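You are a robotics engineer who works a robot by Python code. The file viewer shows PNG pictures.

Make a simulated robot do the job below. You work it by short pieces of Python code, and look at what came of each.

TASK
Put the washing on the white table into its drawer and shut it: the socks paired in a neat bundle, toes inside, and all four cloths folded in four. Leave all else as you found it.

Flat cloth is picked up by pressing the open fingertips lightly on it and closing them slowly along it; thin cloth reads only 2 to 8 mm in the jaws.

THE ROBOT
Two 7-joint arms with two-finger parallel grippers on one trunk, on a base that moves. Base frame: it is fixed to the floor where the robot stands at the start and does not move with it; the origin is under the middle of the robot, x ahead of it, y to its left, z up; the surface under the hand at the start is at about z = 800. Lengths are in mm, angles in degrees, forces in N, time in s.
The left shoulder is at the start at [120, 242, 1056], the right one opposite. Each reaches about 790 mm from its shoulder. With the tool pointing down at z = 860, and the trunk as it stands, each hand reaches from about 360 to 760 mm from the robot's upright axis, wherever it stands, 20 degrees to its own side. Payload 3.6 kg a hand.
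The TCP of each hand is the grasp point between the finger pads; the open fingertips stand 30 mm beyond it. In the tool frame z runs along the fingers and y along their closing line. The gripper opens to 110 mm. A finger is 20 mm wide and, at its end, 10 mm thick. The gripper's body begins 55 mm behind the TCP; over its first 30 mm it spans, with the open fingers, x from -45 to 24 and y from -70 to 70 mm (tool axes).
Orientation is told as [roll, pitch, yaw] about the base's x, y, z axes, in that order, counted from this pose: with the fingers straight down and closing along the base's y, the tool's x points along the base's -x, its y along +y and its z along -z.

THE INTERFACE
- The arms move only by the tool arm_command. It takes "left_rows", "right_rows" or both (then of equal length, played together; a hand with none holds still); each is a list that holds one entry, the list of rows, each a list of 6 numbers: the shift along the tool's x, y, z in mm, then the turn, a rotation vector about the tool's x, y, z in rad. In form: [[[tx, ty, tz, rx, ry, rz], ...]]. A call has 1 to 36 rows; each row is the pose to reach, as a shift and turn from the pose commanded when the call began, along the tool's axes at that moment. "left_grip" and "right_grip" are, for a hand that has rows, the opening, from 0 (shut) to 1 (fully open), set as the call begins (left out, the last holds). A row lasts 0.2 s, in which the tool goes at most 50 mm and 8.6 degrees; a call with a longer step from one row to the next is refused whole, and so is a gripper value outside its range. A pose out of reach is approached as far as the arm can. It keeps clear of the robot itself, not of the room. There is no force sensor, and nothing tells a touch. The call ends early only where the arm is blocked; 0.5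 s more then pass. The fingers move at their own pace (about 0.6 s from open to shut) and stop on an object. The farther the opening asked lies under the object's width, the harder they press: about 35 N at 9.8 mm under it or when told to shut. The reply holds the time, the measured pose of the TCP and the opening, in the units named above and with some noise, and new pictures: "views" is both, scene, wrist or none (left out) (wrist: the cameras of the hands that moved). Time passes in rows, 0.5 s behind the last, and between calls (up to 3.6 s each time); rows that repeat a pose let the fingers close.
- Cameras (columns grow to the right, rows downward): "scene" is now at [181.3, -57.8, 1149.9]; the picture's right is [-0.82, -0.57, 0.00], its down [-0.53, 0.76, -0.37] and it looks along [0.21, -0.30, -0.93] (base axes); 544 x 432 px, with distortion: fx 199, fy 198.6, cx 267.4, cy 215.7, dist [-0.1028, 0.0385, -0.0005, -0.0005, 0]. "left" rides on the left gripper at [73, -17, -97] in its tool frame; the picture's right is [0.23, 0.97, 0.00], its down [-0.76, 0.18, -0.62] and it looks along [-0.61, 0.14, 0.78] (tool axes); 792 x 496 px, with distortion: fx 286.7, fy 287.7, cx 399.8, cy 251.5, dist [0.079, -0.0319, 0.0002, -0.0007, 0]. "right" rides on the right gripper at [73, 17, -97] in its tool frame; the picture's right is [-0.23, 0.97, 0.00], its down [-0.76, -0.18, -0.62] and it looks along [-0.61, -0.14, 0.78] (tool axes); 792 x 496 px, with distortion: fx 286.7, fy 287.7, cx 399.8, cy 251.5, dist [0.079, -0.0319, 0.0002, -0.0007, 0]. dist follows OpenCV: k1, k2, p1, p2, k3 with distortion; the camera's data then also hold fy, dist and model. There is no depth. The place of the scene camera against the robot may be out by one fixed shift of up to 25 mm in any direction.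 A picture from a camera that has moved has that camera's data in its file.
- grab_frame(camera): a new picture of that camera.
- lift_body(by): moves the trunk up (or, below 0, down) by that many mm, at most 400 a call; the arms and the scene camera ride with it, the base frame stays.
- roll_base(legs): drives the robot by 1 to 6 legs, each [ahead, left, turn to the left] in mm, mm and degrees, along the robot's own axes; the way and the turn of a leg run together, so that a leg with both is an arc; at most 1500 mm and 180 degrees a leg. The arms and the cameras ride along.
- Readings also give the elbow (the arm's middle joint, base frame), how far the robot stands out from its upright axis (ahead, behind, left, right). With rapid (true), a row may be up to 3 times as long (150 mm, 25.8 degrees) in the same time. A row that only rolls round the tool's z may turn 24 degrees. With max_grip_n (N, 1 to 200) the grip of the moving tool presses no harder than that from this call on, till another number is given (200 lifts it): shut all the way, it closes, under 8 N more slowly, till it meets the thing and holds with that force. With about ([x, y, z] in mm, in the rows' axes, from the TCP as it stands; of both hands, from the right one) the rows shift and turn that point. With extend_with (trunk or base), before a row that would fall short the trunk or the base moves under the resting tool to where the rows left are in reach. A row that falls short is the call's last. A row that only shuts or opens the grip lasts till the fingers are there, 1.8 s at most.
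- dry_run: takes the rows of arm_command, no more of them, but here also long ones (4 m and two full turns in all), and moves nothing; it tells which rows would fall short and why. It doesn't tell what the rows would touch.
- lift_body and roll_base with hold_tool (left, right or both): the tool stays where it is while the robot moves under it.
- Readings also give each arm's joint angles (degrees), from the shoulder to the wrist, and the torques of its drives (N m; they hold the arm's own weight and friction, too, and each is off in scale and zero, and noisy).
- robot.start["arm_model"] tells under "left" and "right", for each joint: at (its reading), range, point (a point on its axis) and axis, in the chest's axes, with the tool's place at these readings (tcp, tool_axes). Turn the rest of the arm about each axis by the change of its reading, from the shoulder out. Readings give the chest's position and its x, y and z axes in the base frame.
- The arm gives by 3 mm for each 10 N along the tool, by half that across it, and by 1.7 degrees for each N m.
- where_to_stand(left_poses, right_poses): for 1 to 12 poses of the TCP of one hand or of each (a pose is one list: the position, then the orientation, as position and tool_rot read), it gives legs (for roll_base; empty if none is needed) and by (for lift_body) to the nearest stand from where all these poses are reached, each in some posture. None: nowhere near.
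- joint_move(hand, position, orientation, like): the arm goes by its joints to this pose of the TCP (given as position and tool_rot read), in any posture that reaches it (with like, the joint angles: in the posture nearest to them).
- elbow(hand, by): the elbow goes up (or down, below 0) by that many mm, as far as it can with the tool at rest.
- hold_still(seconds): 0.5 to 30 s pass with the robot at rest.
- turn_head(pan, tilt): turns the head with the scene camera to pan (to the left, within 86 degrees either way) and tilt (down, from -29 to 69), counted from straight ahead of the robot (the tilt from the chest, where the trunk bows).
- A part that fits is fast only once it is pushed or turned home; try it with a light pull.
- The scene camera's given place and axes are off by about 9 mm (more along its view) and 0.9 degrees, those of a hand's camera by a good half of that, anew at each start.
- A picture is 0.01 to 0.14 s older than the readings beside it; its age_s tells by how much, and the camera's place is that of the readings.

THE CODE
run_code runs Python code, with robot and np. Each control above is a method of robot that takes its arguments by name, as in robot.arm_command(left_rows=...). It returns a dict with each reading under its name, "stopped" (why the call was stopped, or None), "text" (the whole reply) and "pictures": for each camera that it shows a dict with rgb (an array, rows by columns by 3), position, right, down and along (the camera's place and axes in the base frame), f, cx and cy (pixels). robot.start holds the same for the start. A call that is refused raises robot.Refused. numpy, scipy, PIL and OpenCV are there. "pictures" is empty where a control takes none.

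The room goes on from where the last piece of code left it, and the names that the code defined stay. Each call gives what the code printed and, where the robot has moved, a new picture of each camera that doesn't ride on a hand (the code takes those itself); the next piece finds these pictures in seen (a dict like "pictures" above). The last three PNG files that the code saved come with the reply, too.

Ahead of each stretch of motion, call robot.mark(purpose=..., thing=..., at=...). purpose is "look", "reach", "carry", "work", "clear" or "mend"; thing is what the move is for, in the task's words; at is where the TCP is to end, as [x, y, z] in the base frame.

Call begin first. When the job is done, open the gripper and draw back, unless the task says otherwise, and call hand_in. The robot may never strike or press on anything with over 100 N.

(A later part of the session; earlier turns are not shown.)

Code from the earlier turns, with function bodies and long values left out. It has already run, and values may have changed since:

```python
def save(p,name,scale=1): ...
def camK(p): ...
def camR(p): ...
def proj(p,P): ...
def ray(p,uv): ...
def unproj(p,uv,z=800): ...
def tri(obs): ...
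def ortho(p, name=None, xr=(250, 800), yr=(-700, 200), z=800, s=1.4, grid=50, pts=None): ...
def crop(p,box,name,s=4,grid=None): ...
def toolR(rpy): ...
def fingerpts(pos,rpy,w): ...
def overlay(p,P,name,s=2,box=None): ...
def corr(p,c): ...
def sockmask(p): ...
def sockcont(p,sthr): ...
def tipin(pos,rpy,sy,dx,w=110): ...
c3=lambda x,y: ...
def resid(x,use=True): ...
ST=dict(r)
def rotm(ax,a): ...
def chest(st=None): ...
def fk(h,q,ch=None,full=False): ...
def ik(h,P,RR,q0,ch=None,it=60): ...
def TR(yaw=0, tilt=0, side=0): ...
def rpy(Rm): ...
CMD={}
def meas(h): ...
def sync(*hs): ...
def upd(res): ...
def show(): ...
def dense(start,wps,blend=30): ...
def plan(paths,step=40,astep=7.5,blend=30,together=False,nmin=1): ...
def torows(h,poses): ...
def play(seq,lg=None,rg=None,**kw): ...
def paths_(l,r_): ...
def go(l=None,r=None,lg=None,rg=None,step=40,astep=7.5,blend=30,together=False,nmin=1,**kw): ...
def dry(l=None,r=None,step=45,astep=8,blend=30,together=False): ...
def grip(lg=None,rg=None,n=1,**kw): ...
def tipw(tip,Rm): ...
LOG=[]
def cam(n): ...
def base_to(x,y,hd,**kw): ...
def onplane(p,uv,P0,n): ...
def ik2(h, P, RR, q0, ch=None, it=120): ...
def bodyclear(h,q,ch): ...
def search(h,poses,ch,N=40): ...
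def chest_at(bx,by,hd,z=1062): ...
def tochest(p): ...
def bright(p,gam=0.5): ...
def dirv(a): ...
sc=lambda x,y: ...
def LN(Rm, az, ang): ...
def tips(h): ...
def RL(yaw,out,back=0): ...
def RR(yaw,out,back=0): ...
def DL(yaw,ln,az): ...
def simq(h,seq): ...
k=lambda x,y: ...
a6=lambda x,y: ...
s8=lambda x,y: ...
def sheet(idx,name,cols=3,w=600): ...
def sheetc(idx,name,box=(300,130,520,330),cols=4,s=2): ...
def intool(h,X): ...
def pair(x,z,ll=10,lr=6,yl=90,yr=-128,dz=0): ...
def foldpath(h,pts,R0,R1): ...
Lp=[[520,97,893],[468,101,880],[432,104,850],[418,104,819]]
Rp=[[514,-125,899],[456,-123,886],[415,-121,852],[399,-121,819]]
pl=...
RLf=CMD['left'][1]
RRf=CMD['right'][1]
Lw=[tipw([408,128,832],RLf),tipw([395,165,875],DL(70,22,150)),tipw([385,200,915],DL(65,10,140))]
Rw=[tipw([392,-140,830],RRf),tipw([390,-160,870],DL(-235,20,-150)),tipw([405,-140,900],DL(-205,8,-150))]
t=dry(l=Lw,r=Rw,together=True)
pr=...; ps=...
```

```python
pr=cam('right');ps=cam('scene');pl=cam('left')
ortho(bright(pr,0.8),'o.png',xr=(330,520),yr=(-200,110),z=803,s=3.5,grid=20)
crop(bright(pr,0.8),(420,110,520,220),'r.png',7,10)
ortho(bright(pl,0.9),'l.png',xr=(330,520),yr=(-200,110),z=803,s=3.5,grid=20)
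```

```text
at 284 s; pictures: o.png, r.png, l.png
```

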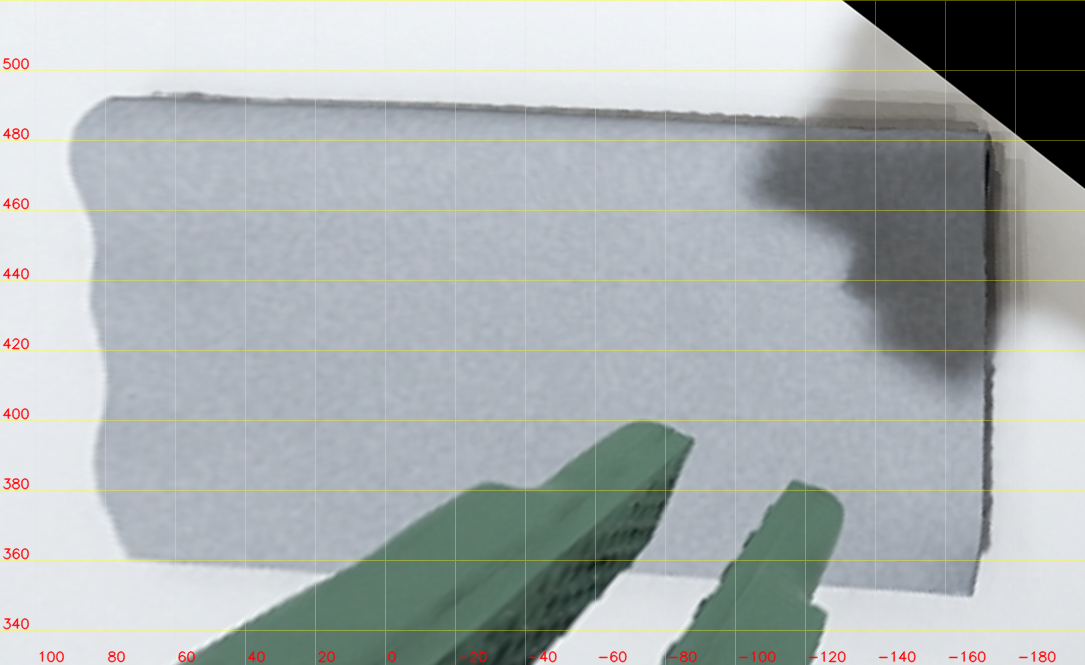

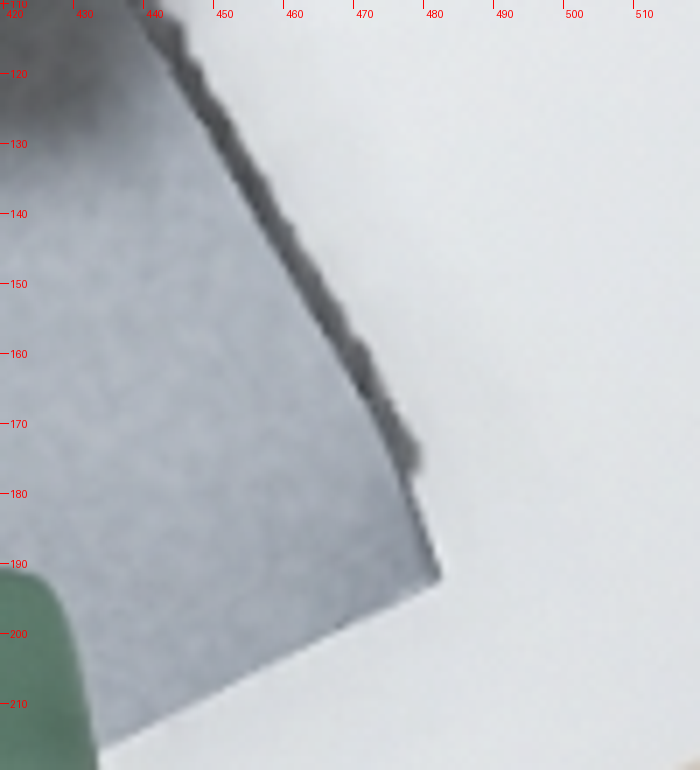

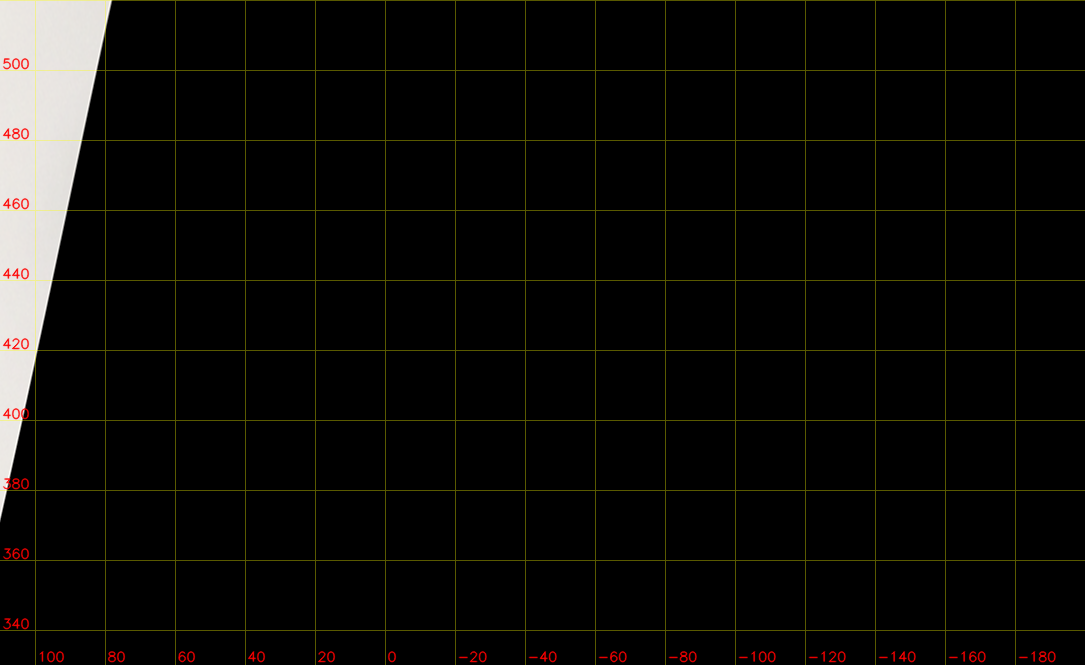

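```python
sync()
Rp_=TR(-182);cx,cy=427,-47.5
Rd=TR(-178.5)
carry=[tipw([cx-5,cy-3,880],Rp_),tipw([385,-80,930],TR(-181)),tipw([262,-168,920],Rd),tipw([243,-175,860],Rd),tipw([222,-180,792],LN(Rd,180,2)),tipw([216,-197,752],LN(Rd,180,5)),tipw([215,-240,714],LN(Rd,180,7)),tipw([215,-283,692],LN(Rd,180,7)),tipw([215,-313,682],LN(Rd,180,7))]
t=dry(r=[tipw([cx,cy-10,845],Rp_),tipw([cx,cy,801],Rp_)]+carry)
if 'every row' in t:
    robot.mark(purpose='reach',thing='grey cloth',at=[cx,cy,831])
    go(r=[tipw([cx-3,cy-8,850],Rp_),tipw([cx,cy,822],Rp_),tipw([cx,cy,802],Rp_)],rg=58,step=[35,25,14],blend=12,max_grip_n=100);show()
    pr=cam('right');save(bright(pr,0.8),'r.png',1.2);ortho(bright(pr,0.8),'o.png',xr=(330,520),yr=(-200,110),z=806,s=3.5,grid=20)
```

```text
18 rows: every row is in reach
l [380.7 202.5 946.4] [-9.8  2.5 64.7] w 15.1 d [-0.4 -0.2  0. ] q [ 127.   41. -127.  116. -102.   66.  -64.] el [ 222.  454. 1252.]
r [427.4 -47.6 834.7] [  0.    0.  177.9] w 57.9 d [ 0.4 -0.1  2.7] q [ 102.   16. -117.   85. -107.   76.   49.] el [ 302. -278. 1151.]
t 285.6 base [-90.9, 22.4, 0.2] chest [-27.3, 20.9, 1155.4] out [617.0, 324.0, 503.0, 376.0]
at 286 s; pictures: scene, r.png, o.png
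```

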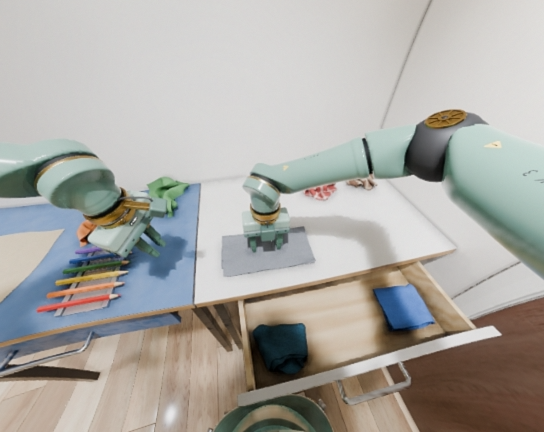

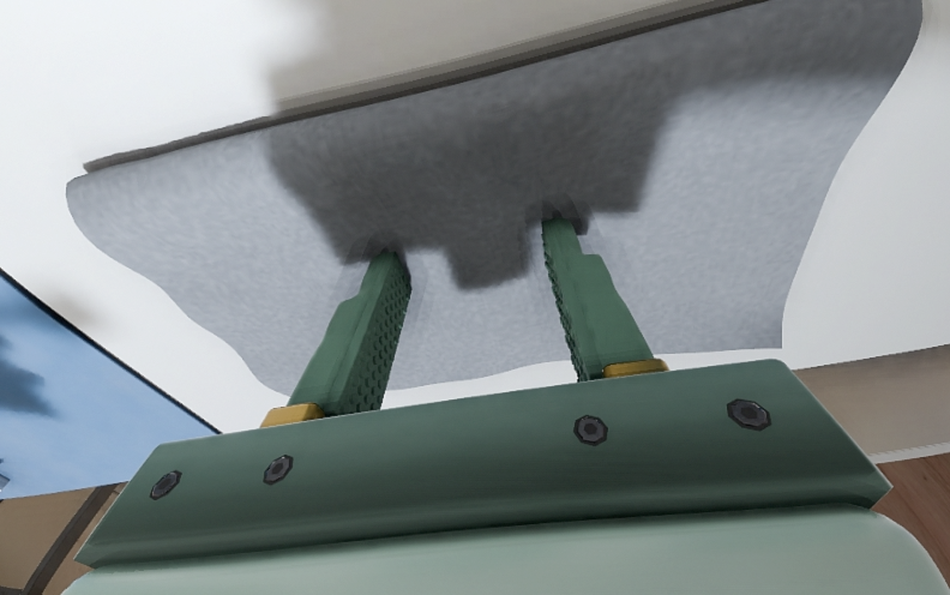

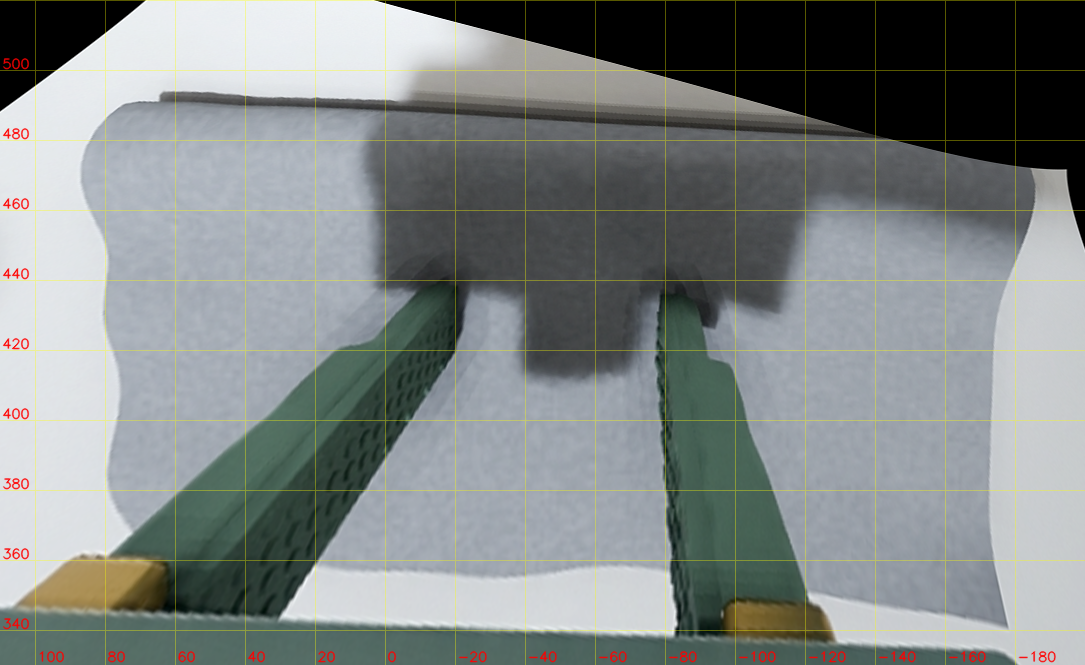

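```python
grip(rg=0,max_grip_n=7.5);print(ST['right_grip_width'])
grip(rg=0,max_grip_n=25);print(ST['right_grip_width'])
if ST['right_grip_width']>8:
    robot.mark(purpose='work',thing='grey cloth',at=[400,-68,960])
    go(r=[tipw([cx-2,cy-2,880],Rp_),tipw([400,-68,930],TR(-181))],step=28)
show()
pr=cam('right');ps=cam('scene');save(bright(pr,0.8),'r.png',1.2);crop(ps,(205,170,345,300),'s.png',6,10)
```

```text
24.5
10.6
l [380.7 202.1 945.8] [-9.8  2.5 64.7] w 15.1 d [-0.4 -0.6 -0.6] q [ 128.   41. -127.  117. -102.   66.  -64.] el [ 222.  452. 1251.]
r [398.5 -68.1 957.8] [  0.1  -0.1 178.9] w 9.3 d [-1.5 -0.1 -2.2] q [ 118.   24. -114.  100. -100.   86.   47.] el [ 282. -319. 1230.]
t 291.6 base [-90.9, 22.5, 0.2] chest [-26.0, 22.7, 1153.0] out [590.0, 324.0, 504.0, 412.0]
at 292 s; pictures: scene, r.png, s.png
```

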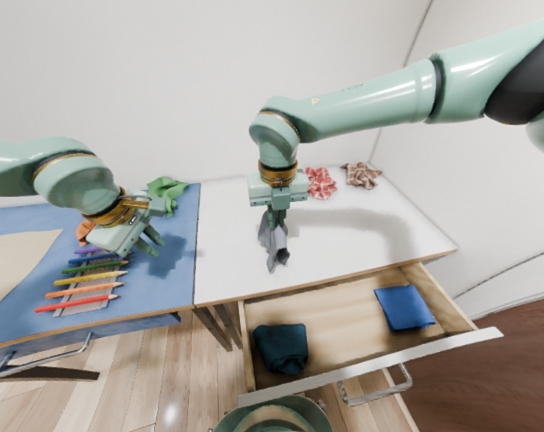

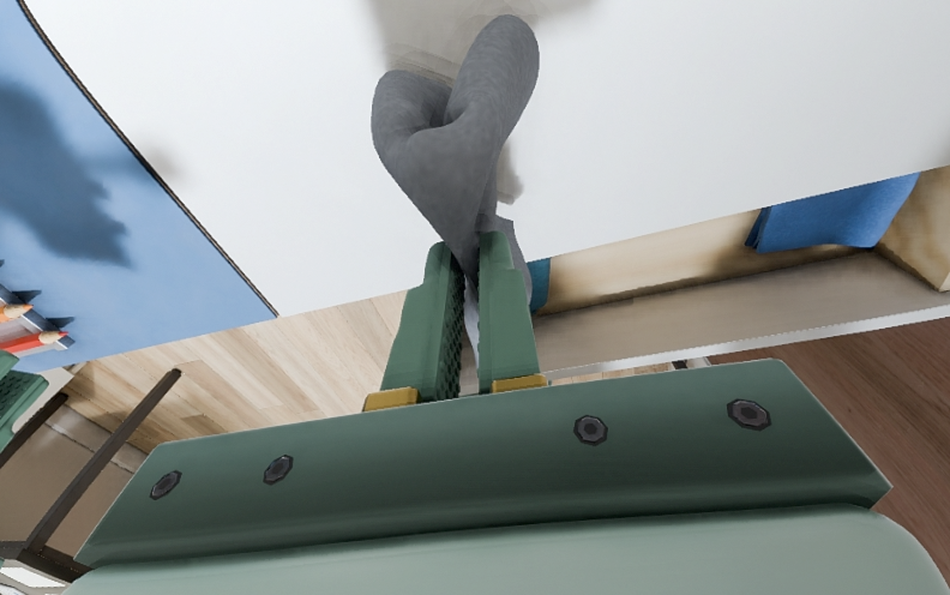

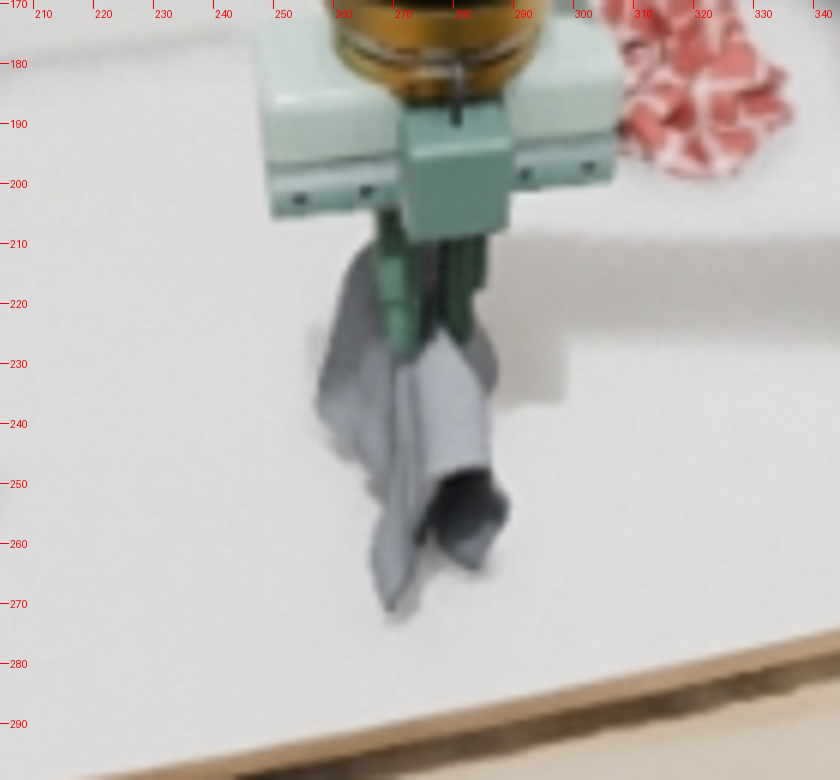

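```python
robot.mark(purpose='carry',thing='grey cloth',at=[211,-313,712])
W=[tipw([340,-115,940],TR(-180)),tipw([260,-170,932],Rd),tipw([243,-175,865],Rd),tipw([222,-178,800],LN(Rd,180,2))]
W2=[tipw([216,-195,757],LN(Rd,180,5)),tipw([215,-240,716],LN(Rd,180,7)),tipw([215,-283,692],LN(Rd,180,7)),tipw([215,-313,683],LN(Rd,180,7))]
t=dry(r=W+W2)
if 'every row' in t:
    go(r=W+W2,step=[36,36,32,28,22,22,22,18],blend=20);show()
    pr=cam('right');ps=cam('scene');save(bright(pr,0.8),'r.png',1.2);crop(bright(ps,0.8),(240,270,440,400),'s.png',5,10)
```

```text
12 rows: every row is in reach
l [380.5 202.1 945.7] [-9.8  2.5 64.7] w 15.1 d [-0.6 -0.6 -0.7] q [ 128.   41. -127.  116. -102.   66.  -64.] el [ 220.  452. 1247.]
r [ 210.  -313.9  711.4] [   0.2    6.6 -178.8] w 8.8 d [-1.3 -0.9 -1.4] q [  76.   73. -122.  125. -159.   60.   58.] el [  95. -510. 1091.]
t 296.0 base [-90.9, 22.5, 0.2] chest [-25.7, 22.0, 1154.7] out [526.0, 324.0, 503.0, 605.0]
at 296 s; pictures: scene, r.png, s.png
```

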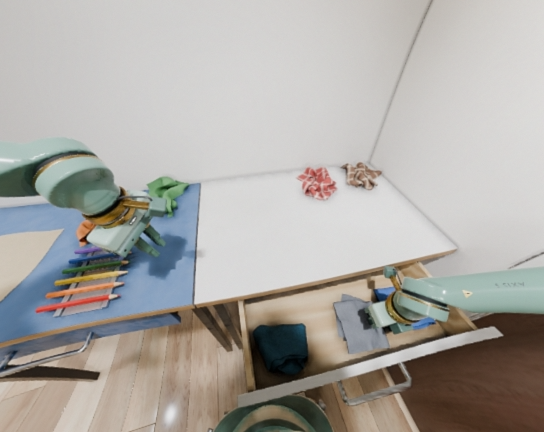

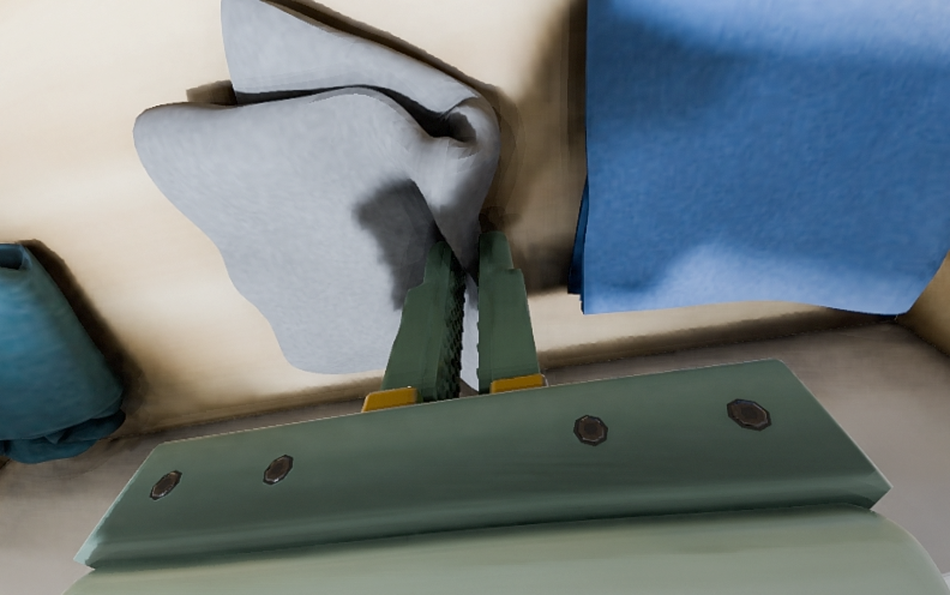

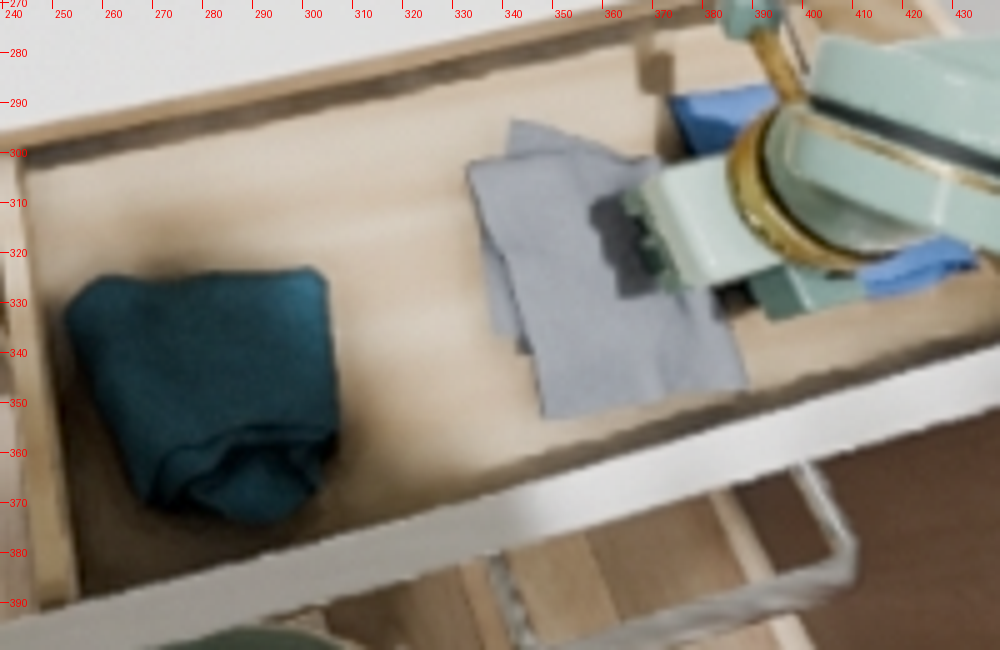

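```python
pr=cam('right');ps=cam('scene')
ortho(bright(pr,0.8),'o.png',xr=(110,320),yr=(-400,-150),z=672,s=4,grid=20)
ortho(bright(ps,0.8),'o2.png',xr=(110,320),yr=(-400,-150),z=672,s=4,grid=20)
```

```text
at 296 s; pictures: o.png, o2.png
```

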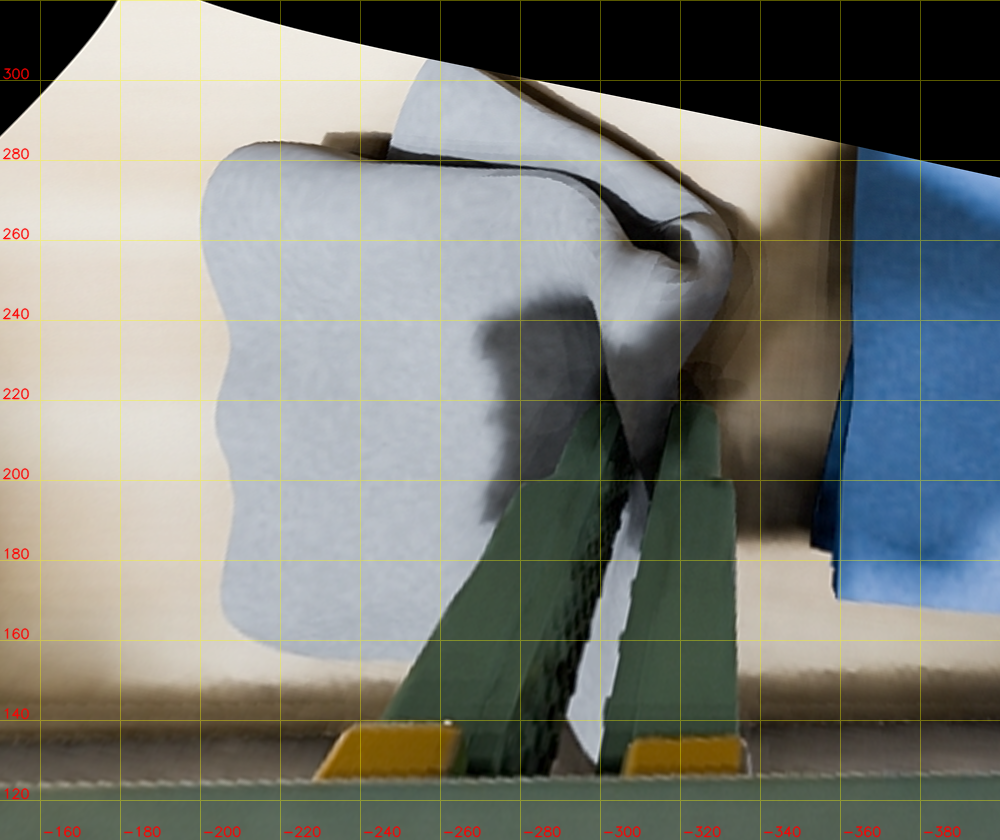

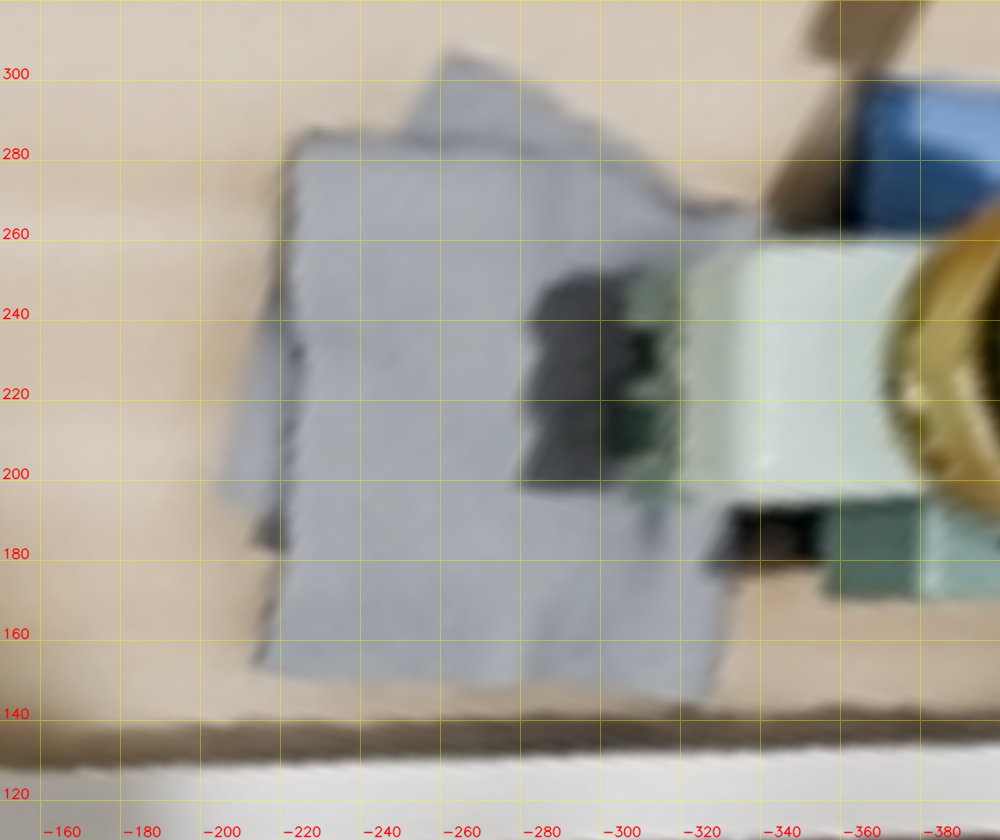

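```python
for i in range(len(LOG)-10,len(LOG)): print(i,LOG[i]['name'],LOG[i]['t'])
ih=[i for i in range(len(LOG)) if abs(LOG[i]['t']-291.6)<0.2];print(ih)
hr,hs=LOG[ih[0]],LOG[ih[1]]
for uv in [(269.5,271),(283,264),(257,238),(287,233),(289,254)]:
    print(uv,[unproj(hs,uv,z).round()[0].tolist() for z in (802,820,850)])
for uv in [(330,60),(420,14),(311,100),(448,50),(427,184)]:
    print(uv,[unproj(hr,uv,z).round()[0].tolist() for z in (802,820,850)])
crop(bright(LOG[77],0.9),(215,190,315,290),'a.png',7,10)
crop(bright(LOG[76],0.9),(280,30,500,320),'b.png',3,10)
crop(bright(hr,0.8),(280,0,500,320),'c.png',3,10)
```

```text
122 right 283.3
123 scene 283.3
124 left 283.3
125 right 285.6
126 right 291.6
127 scene 291.6
128 right 296.0
129 scene 296.0
130 right 296.0
131 scene 296.0
[126, 127]
(269.5, 271) [[354.0, -45.0, 802.0], [344.0, -43.0, 820.0], [327.0, -40.0, 850.0]]
(283, 264) [[368.0, -84.0, 802.0], [357.0, -80.0, 820.0], [340.0, -75.0, 850.0]]
(257, 238) [[467.0, -27.0, 802.0], [453.0, -26.0, 820.0], [429.0, -25.0, 850.0]]
(287, 233) [[470.0, -119.0, 802.0], [456.0, -114.0, 820.0], [432.0, -107.0, 850.0]]
(289, 254) [[396.0, -107.0, 802.0], [384.0, -103.0, 820.0], [365.0, -96.0, 850.0]]
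(330, 60) [[457.0, -36.0, 802.0], [458.0, -40.0, 820.0], [460.0, -46.0, 850.0]]
(420, 14) [[466.0, -102.0, 802.0], [466.0, -101.0, 820.0], [467.0, -99.0, 850.0]]
(311, 100) [[438.0, -12.0, 802.0], [440.0, -17.0, 820.0], [444.0, -27.0, 850.0]]
(448, 50) [[443.0, -117.0, 802.0], [445.0, -115.0, 820.0], [448.0, -112.0, 850.0]]
(427, 184) [[349.0, -85.0, 802.0], [358.0, -86.0, 820.0], [373.0, -86.0, 850.0]]
at 296 s; pictures: a.png, b.png, c.png
```

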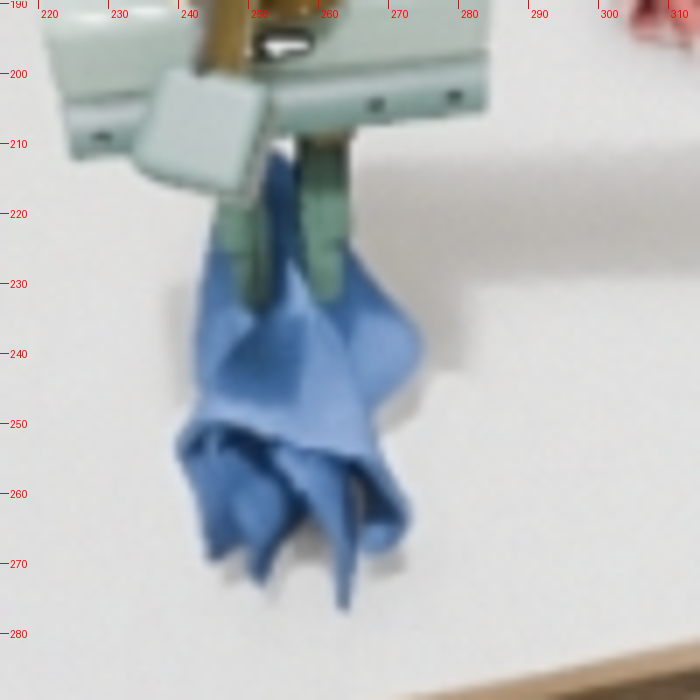

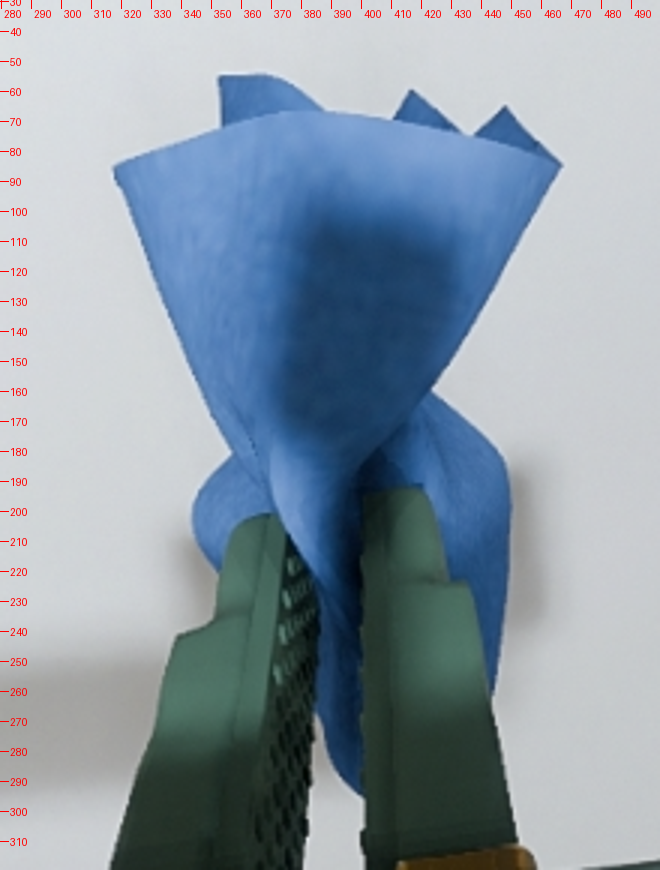

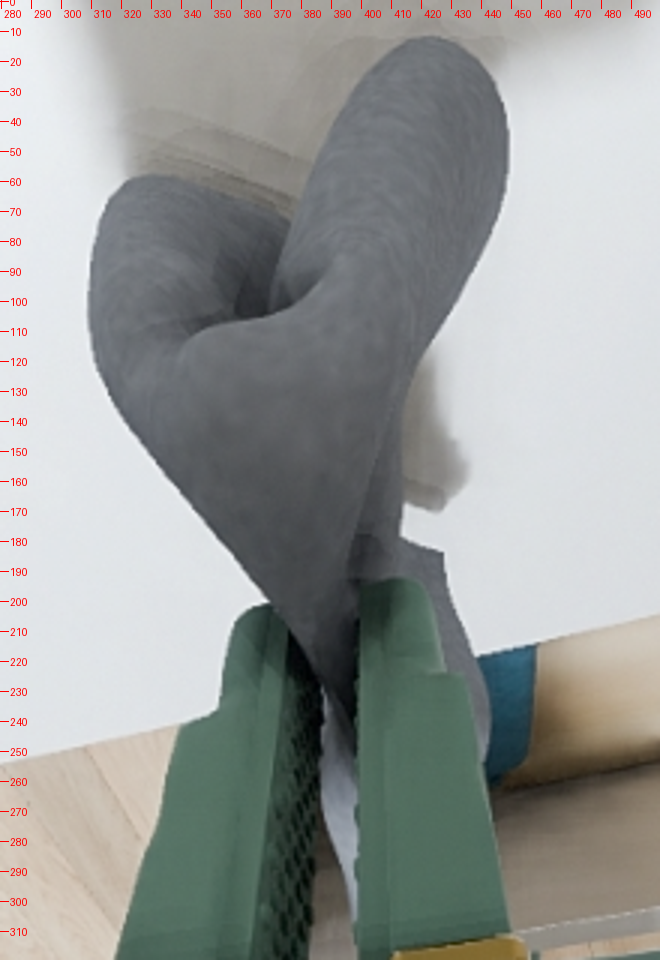

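```python
robot.mark(purpose='mend',thing='grey cloth',at=[212,-318,830])
W=[tipw([214,-300,735],LN(Rd,180,3)),tipw([213,-318,800],Rd)]
t=dry(r=W)
if 'every row' in t:
    go(r=W,step=28);show()
```

```text
4 rows: every row is in reach
l [380.6 201.9 945.5] [-9.7  2.6 64.6] w 15.1 d [-0.5 -0.8 -0.9] q [ 128.   41. -127.  116. -102.   66.  -64.] el [ 220.  452. 1247.]
r [ 212.2 -317.   830.8] [   0.     0.  -178.7] w 8.8 d [-0.8  1.   0.8] q [  92.   85. -114.  138. -139.   83.   32.] el [  46. -527. 1133.]
t 297.7 base [-90.9, 22.5, 0.2] chest [-25.4, 21.9, 1154.6] out [526.0, 324.0, 503.0, 618.0]
at 298 s; pictures: scene
```

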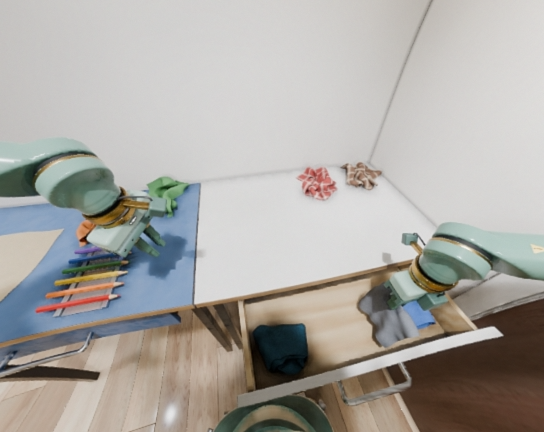

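```python
pr=cam('right');ps=cam('scene');crop(bright(pr,0.8),(260,0,540,320),'r.png',3,10);crop(bright(ps,0.8),(320,260,440,370),'s.png',8,10)
```

```text
at 299 s; pictures: r.png, s.png
```

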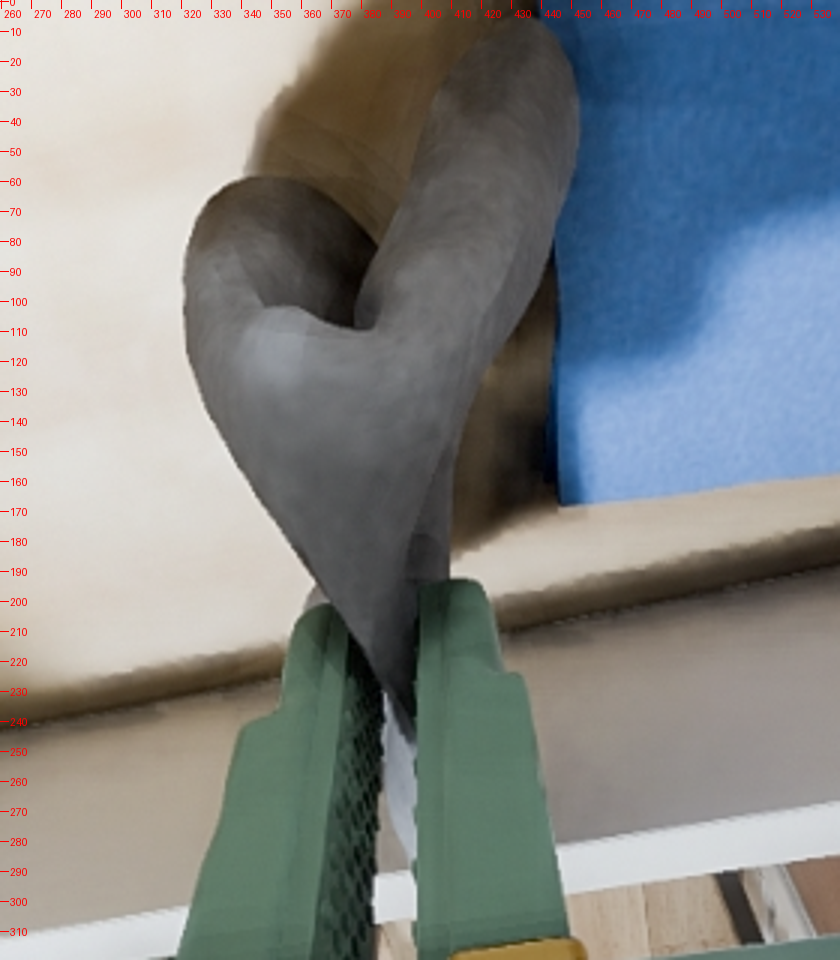

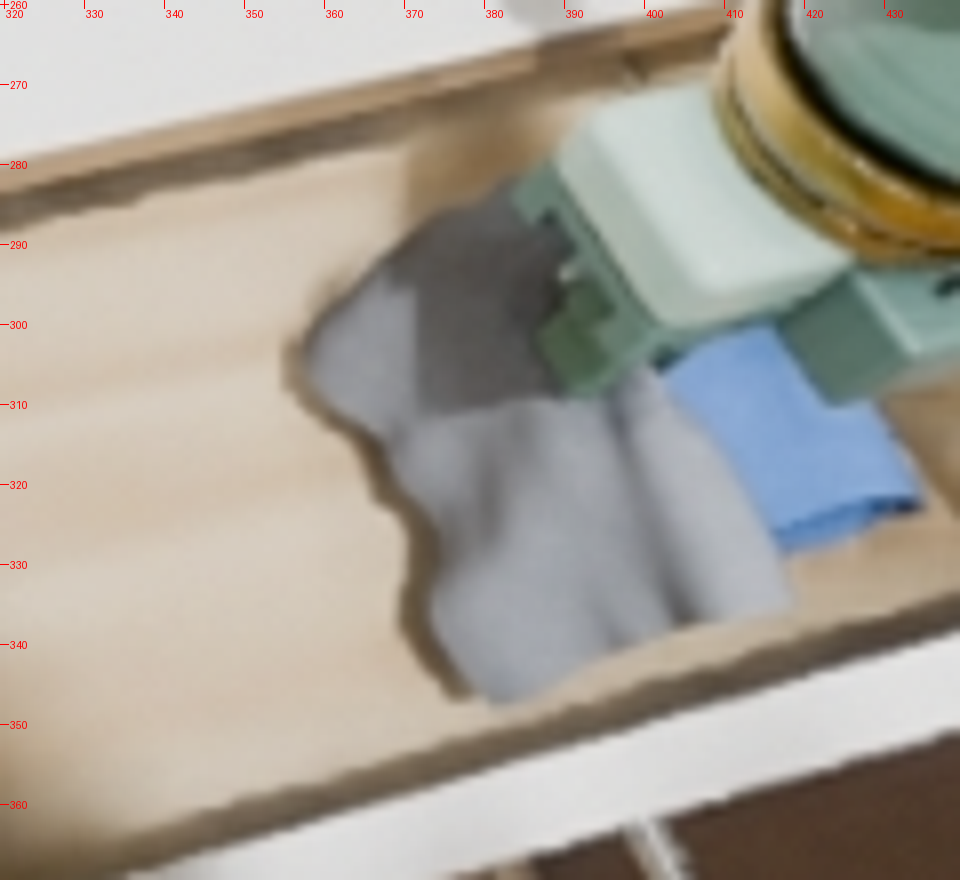

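```python
def onsphere(p,uv,C,r):
    v=ray(p,uv)[0];o=np.array(p['position']);b=(o-C)@v;cc=(o-C)@(o-C)-r*r;D=b*b-cc
    return o+v*(-b+np.sqrt(max(D,0))),D
C=np.array(ST['right_position'])+30*CMD['right'][1][:,2]
for uv in [(345,58),(430,5)]:
    for r in (110,120):
        X,D=onsphere(pr,uv,C,r);d=X-C;print(uv,r,X.round(),round(np.degrees(np.arctan2(d[0],-d[2]))))
for uv in [(357,304),(381,347),(418,335)]:
    for r in (110,120,130):
        X,D=onsphere(ps,uv,C,r);d=X-C;print(uv,r,X.round(),round(np.degrees(np.arctan2(d[0],-d[2]))))
```

```text
(345, 58) 110 [ 271. -302.  709.] 33
(345, 58) 120 [ 270. -300.  697.] 29
(430, 5) 110 [ 284. -354.  726.] 44
(430, 5) 120 [ 284. -355.  712.] 39
(357, 304) 110 [ 257. -276.  709.] 26
(357, 304) 120 [ 260. -282.  697.] 25
(357, 304) 130 [ 264. -288.  685.] 24
(381, 347) 110 [ 145. -279.  723.] -41
(381, 347) 120 [ 146. -288.  705.] -35
(381, 347) 130 [ 147. -296.  690.] -30
(418, 335) 110 [ 149. -377.  734.] -43
(418, 335) 120 [ 150. -384.  724.] -39
(418, 335) 130 [ 151. -391.  714.] -35
at 299 s; pictures: none, as the robot has not moved
```

```python
robot.mark(purpose='mend',thing='grey cloth',at=[211,-160,713])
W=[tipw([213,-314,768],Rd),tipw([213,-255,750],Rd),tipw([213,-218,728],Rd),tipw([213,-185,700],Rd),tipw([213,-162,683],Rd)]
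t=dry(r=W)
if 'every row' in t:
    go(r=W,step=19,blend=12);show()
    pr=cam('right');ps=cam('scene')
    save(bright(pr,0.8),'r.png',1.2)
    ortho(bright(pr,0.8),'o.png',xr=(110,320),yr=(-350,-100),z=672,s=4,grid=20)
    ortho(bright(ps,0.8),'o2.png',xr=(110,320),yr=(-350,-100),z=672,s=4,grid=20)
```

```text
6 rows: every row is in reach
l [380.6 202.  945.6] [-9.7  2.6 64.6] w 15.1 d [-0.5 -0.7 -0.8] q [ 128.   41. -127.  116. -102.   66.  -64.] el [ 223.  450. 1249.]
r [ 212.2 -163.1  711.7] [   0.3    0.1 -178.8] w 8.9 d [-0.8 -1.1 -1.3] q [  74.   45. -117.  124. -156.   79.   70.] el [ 208. -420. 1033.]
t 301.6 base [-90.9, 22.4, 0.2] chest [-26.0, 22.1, 1156.3] out [526.0, 324.0, 503.0, 516.0]
at 302 s; pictures: scene, r.png, o.png, o2.png
```

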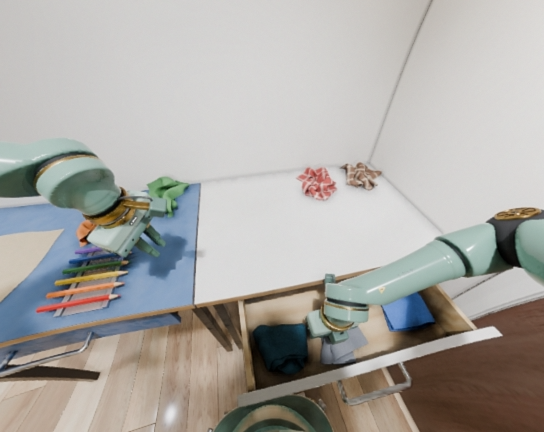

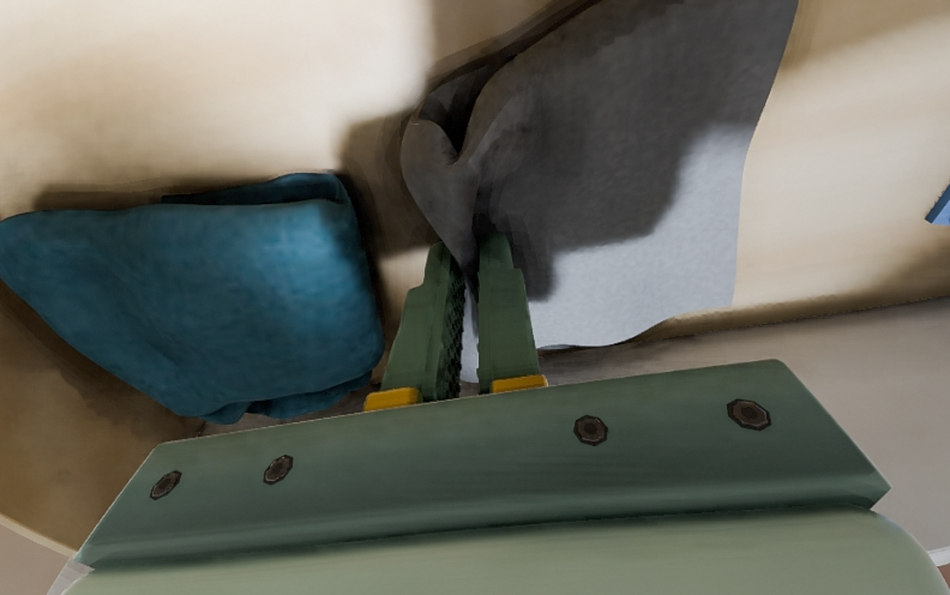

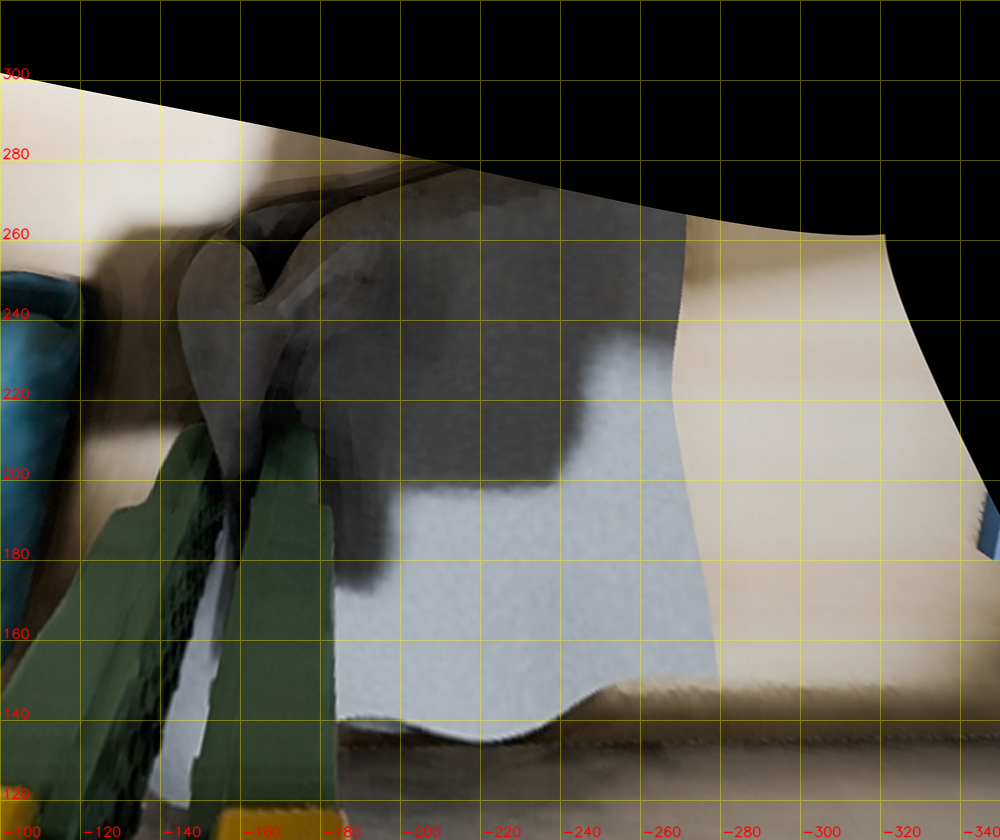

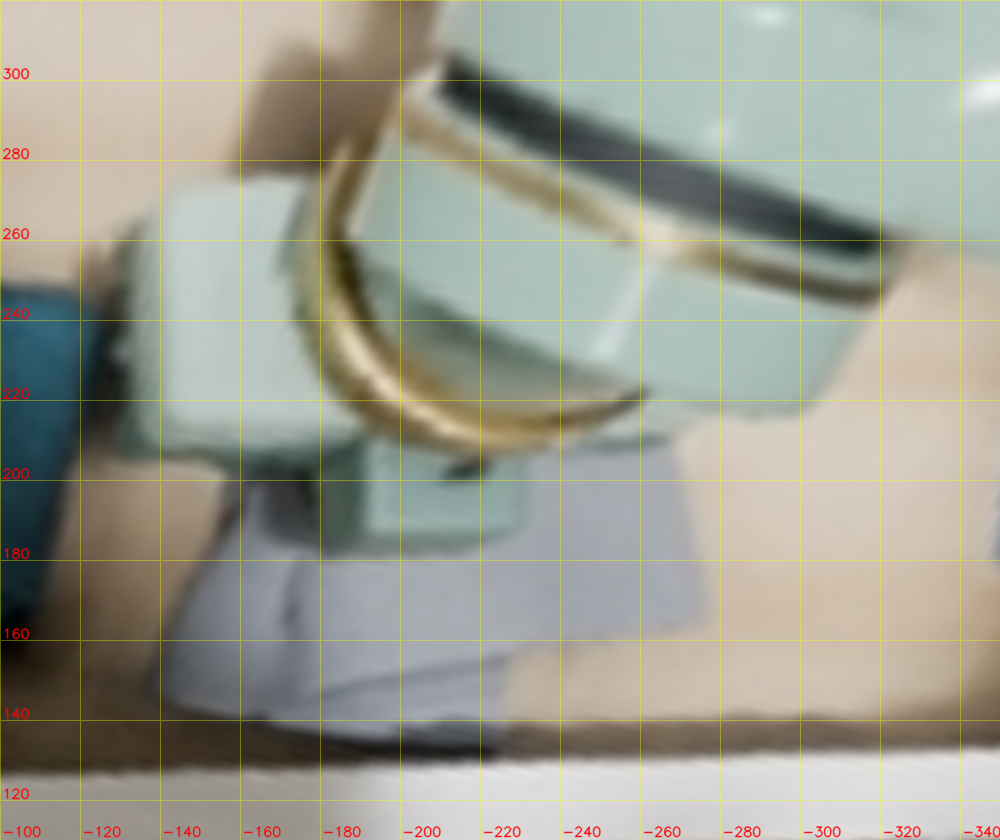

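```python
robot.mark(purpose='mend',thing='grey cloth',at=[420,-140,918])
W=[tipw([215,-190,740],Rd),tipw([225,-195,805],Rd),tipw([245,-185,870],Rd),tipw([265,-170,935],Rd),tipw([350,-148,942],TR(-180)),tipw([420,-140,928],TR(-180))]
t=dry(r=W+[tipw([420,-140,860],TR(-180))])
if 'every row' in t:
    go(r=W,step=36,blend=20);show()
    pr=cam('right');ps=cam('scene');crop(bright(pr,0.8),(260,0,540,320),'r.png',3,10);crop(bright(ps,0.9),(250,180,360,290),'s.png',8,10)
```

```text
12 rows: every row is in reach
l [380.8 201.9 945.5] [-9.7  2.6 64.6] w 15.1 d [-0.3 -0.8 -0.9] q [ 128.   41. -127.  116. -102.   66.  -64.] el [ 223.  450. 1249.]
r [ 422.2 -142.   955.3] [  0.   -0.3 179.9] w 8.8 d [ 2.2 -2.  -2.7] q [ 108.   36. -101.   99. -115.  100.   32.] el [ 262. -380. 1178.]
t 304.6 base [-90.9, 22.5, 0.2] chest [-25.7, 22.0, 1156.1] out [612.0, 324.0, 503.0, 473.0]
at 305 s; pictures: scene, r.png, s.png
```

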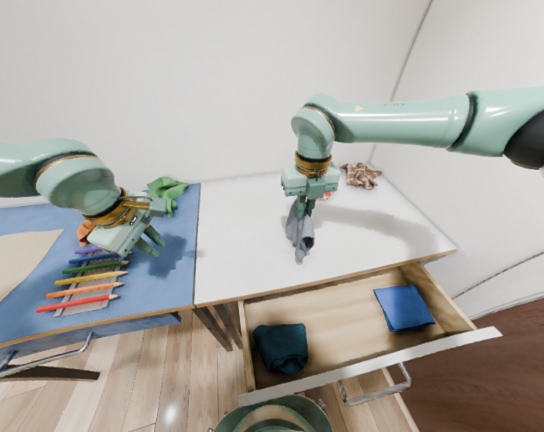

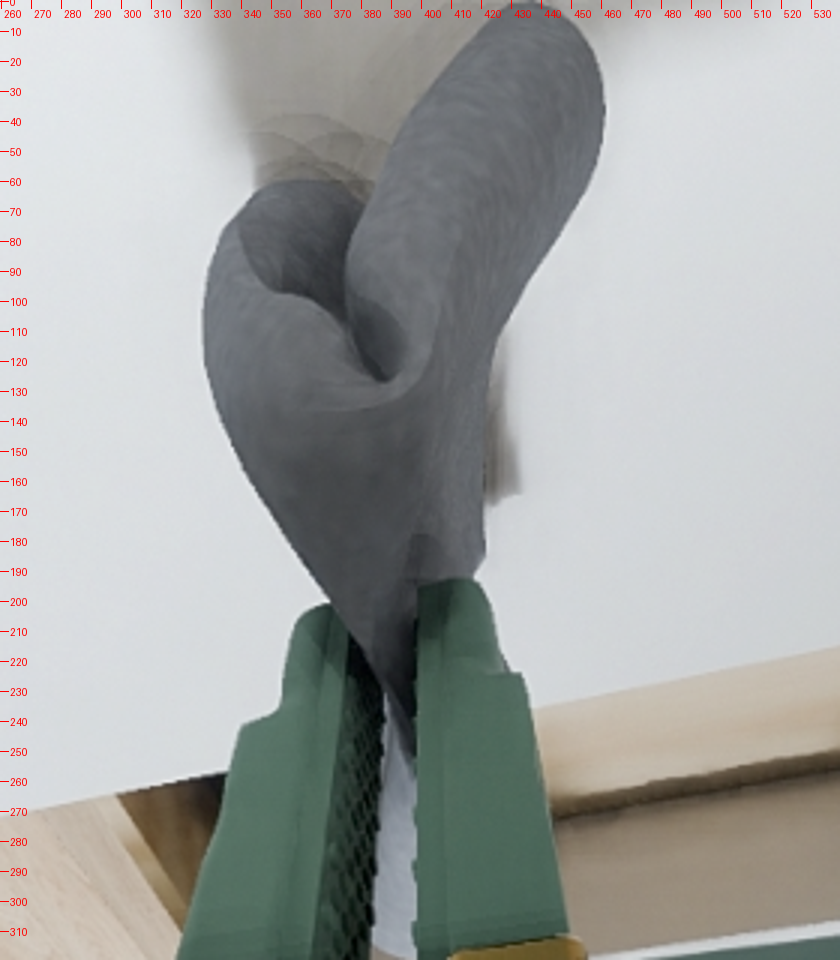

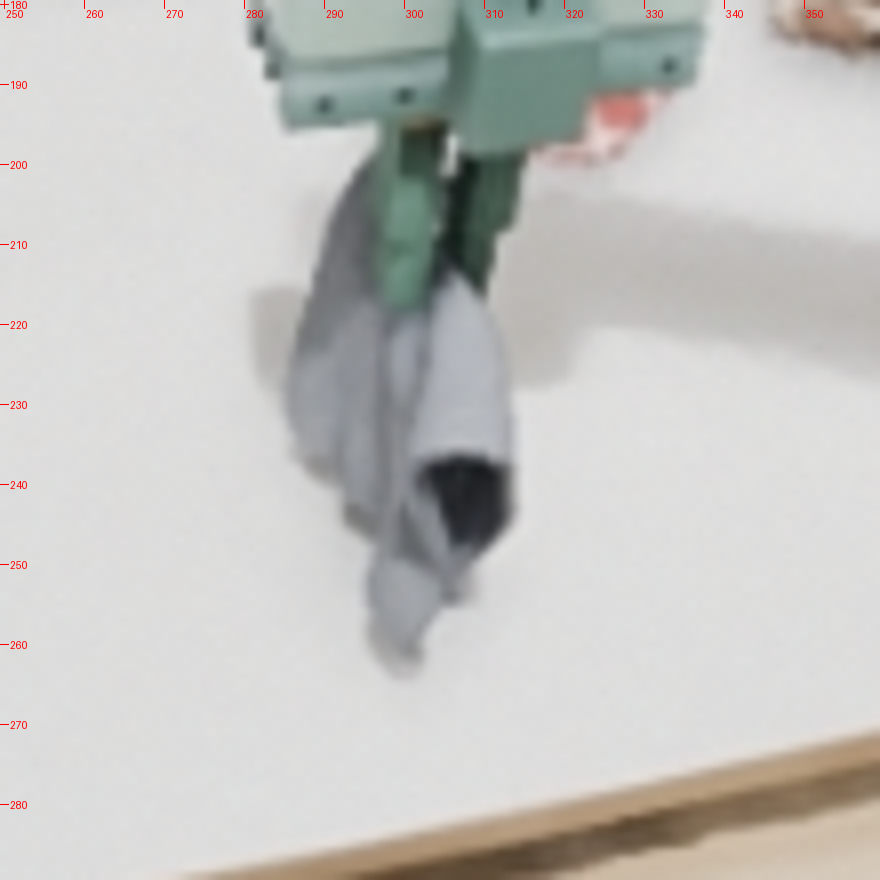

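```python
go(r=[tipw([420,-140,915],TR(-180))])
grip(rg=80,max_grip_n=100);show()
```

```text
l [380.7 202.  945.5] [-9.7  2.6 64.6] w 15.1 d [-0.4 -0.7 -0.9] q [ 128.   41. -127.  116. -102.   66.  -64.] el [ 223.  450. 1249.]
r [ 421.1 -141.8  943.3] [  0.   -0.2 179.8] w 80.3 d [ 1.1 -1.8 -1.7] q [ 106.   36. -101.   99. -116.   98.   33.] el [ 262. -384. 1177.]
t 308.3 base [-90.9, 22.5, 0.2] chest [-25.8, 22.1, 1156.1] out [611.0, 324.0, 503.0, 474.0]
at 308 s; pictures: scene
```

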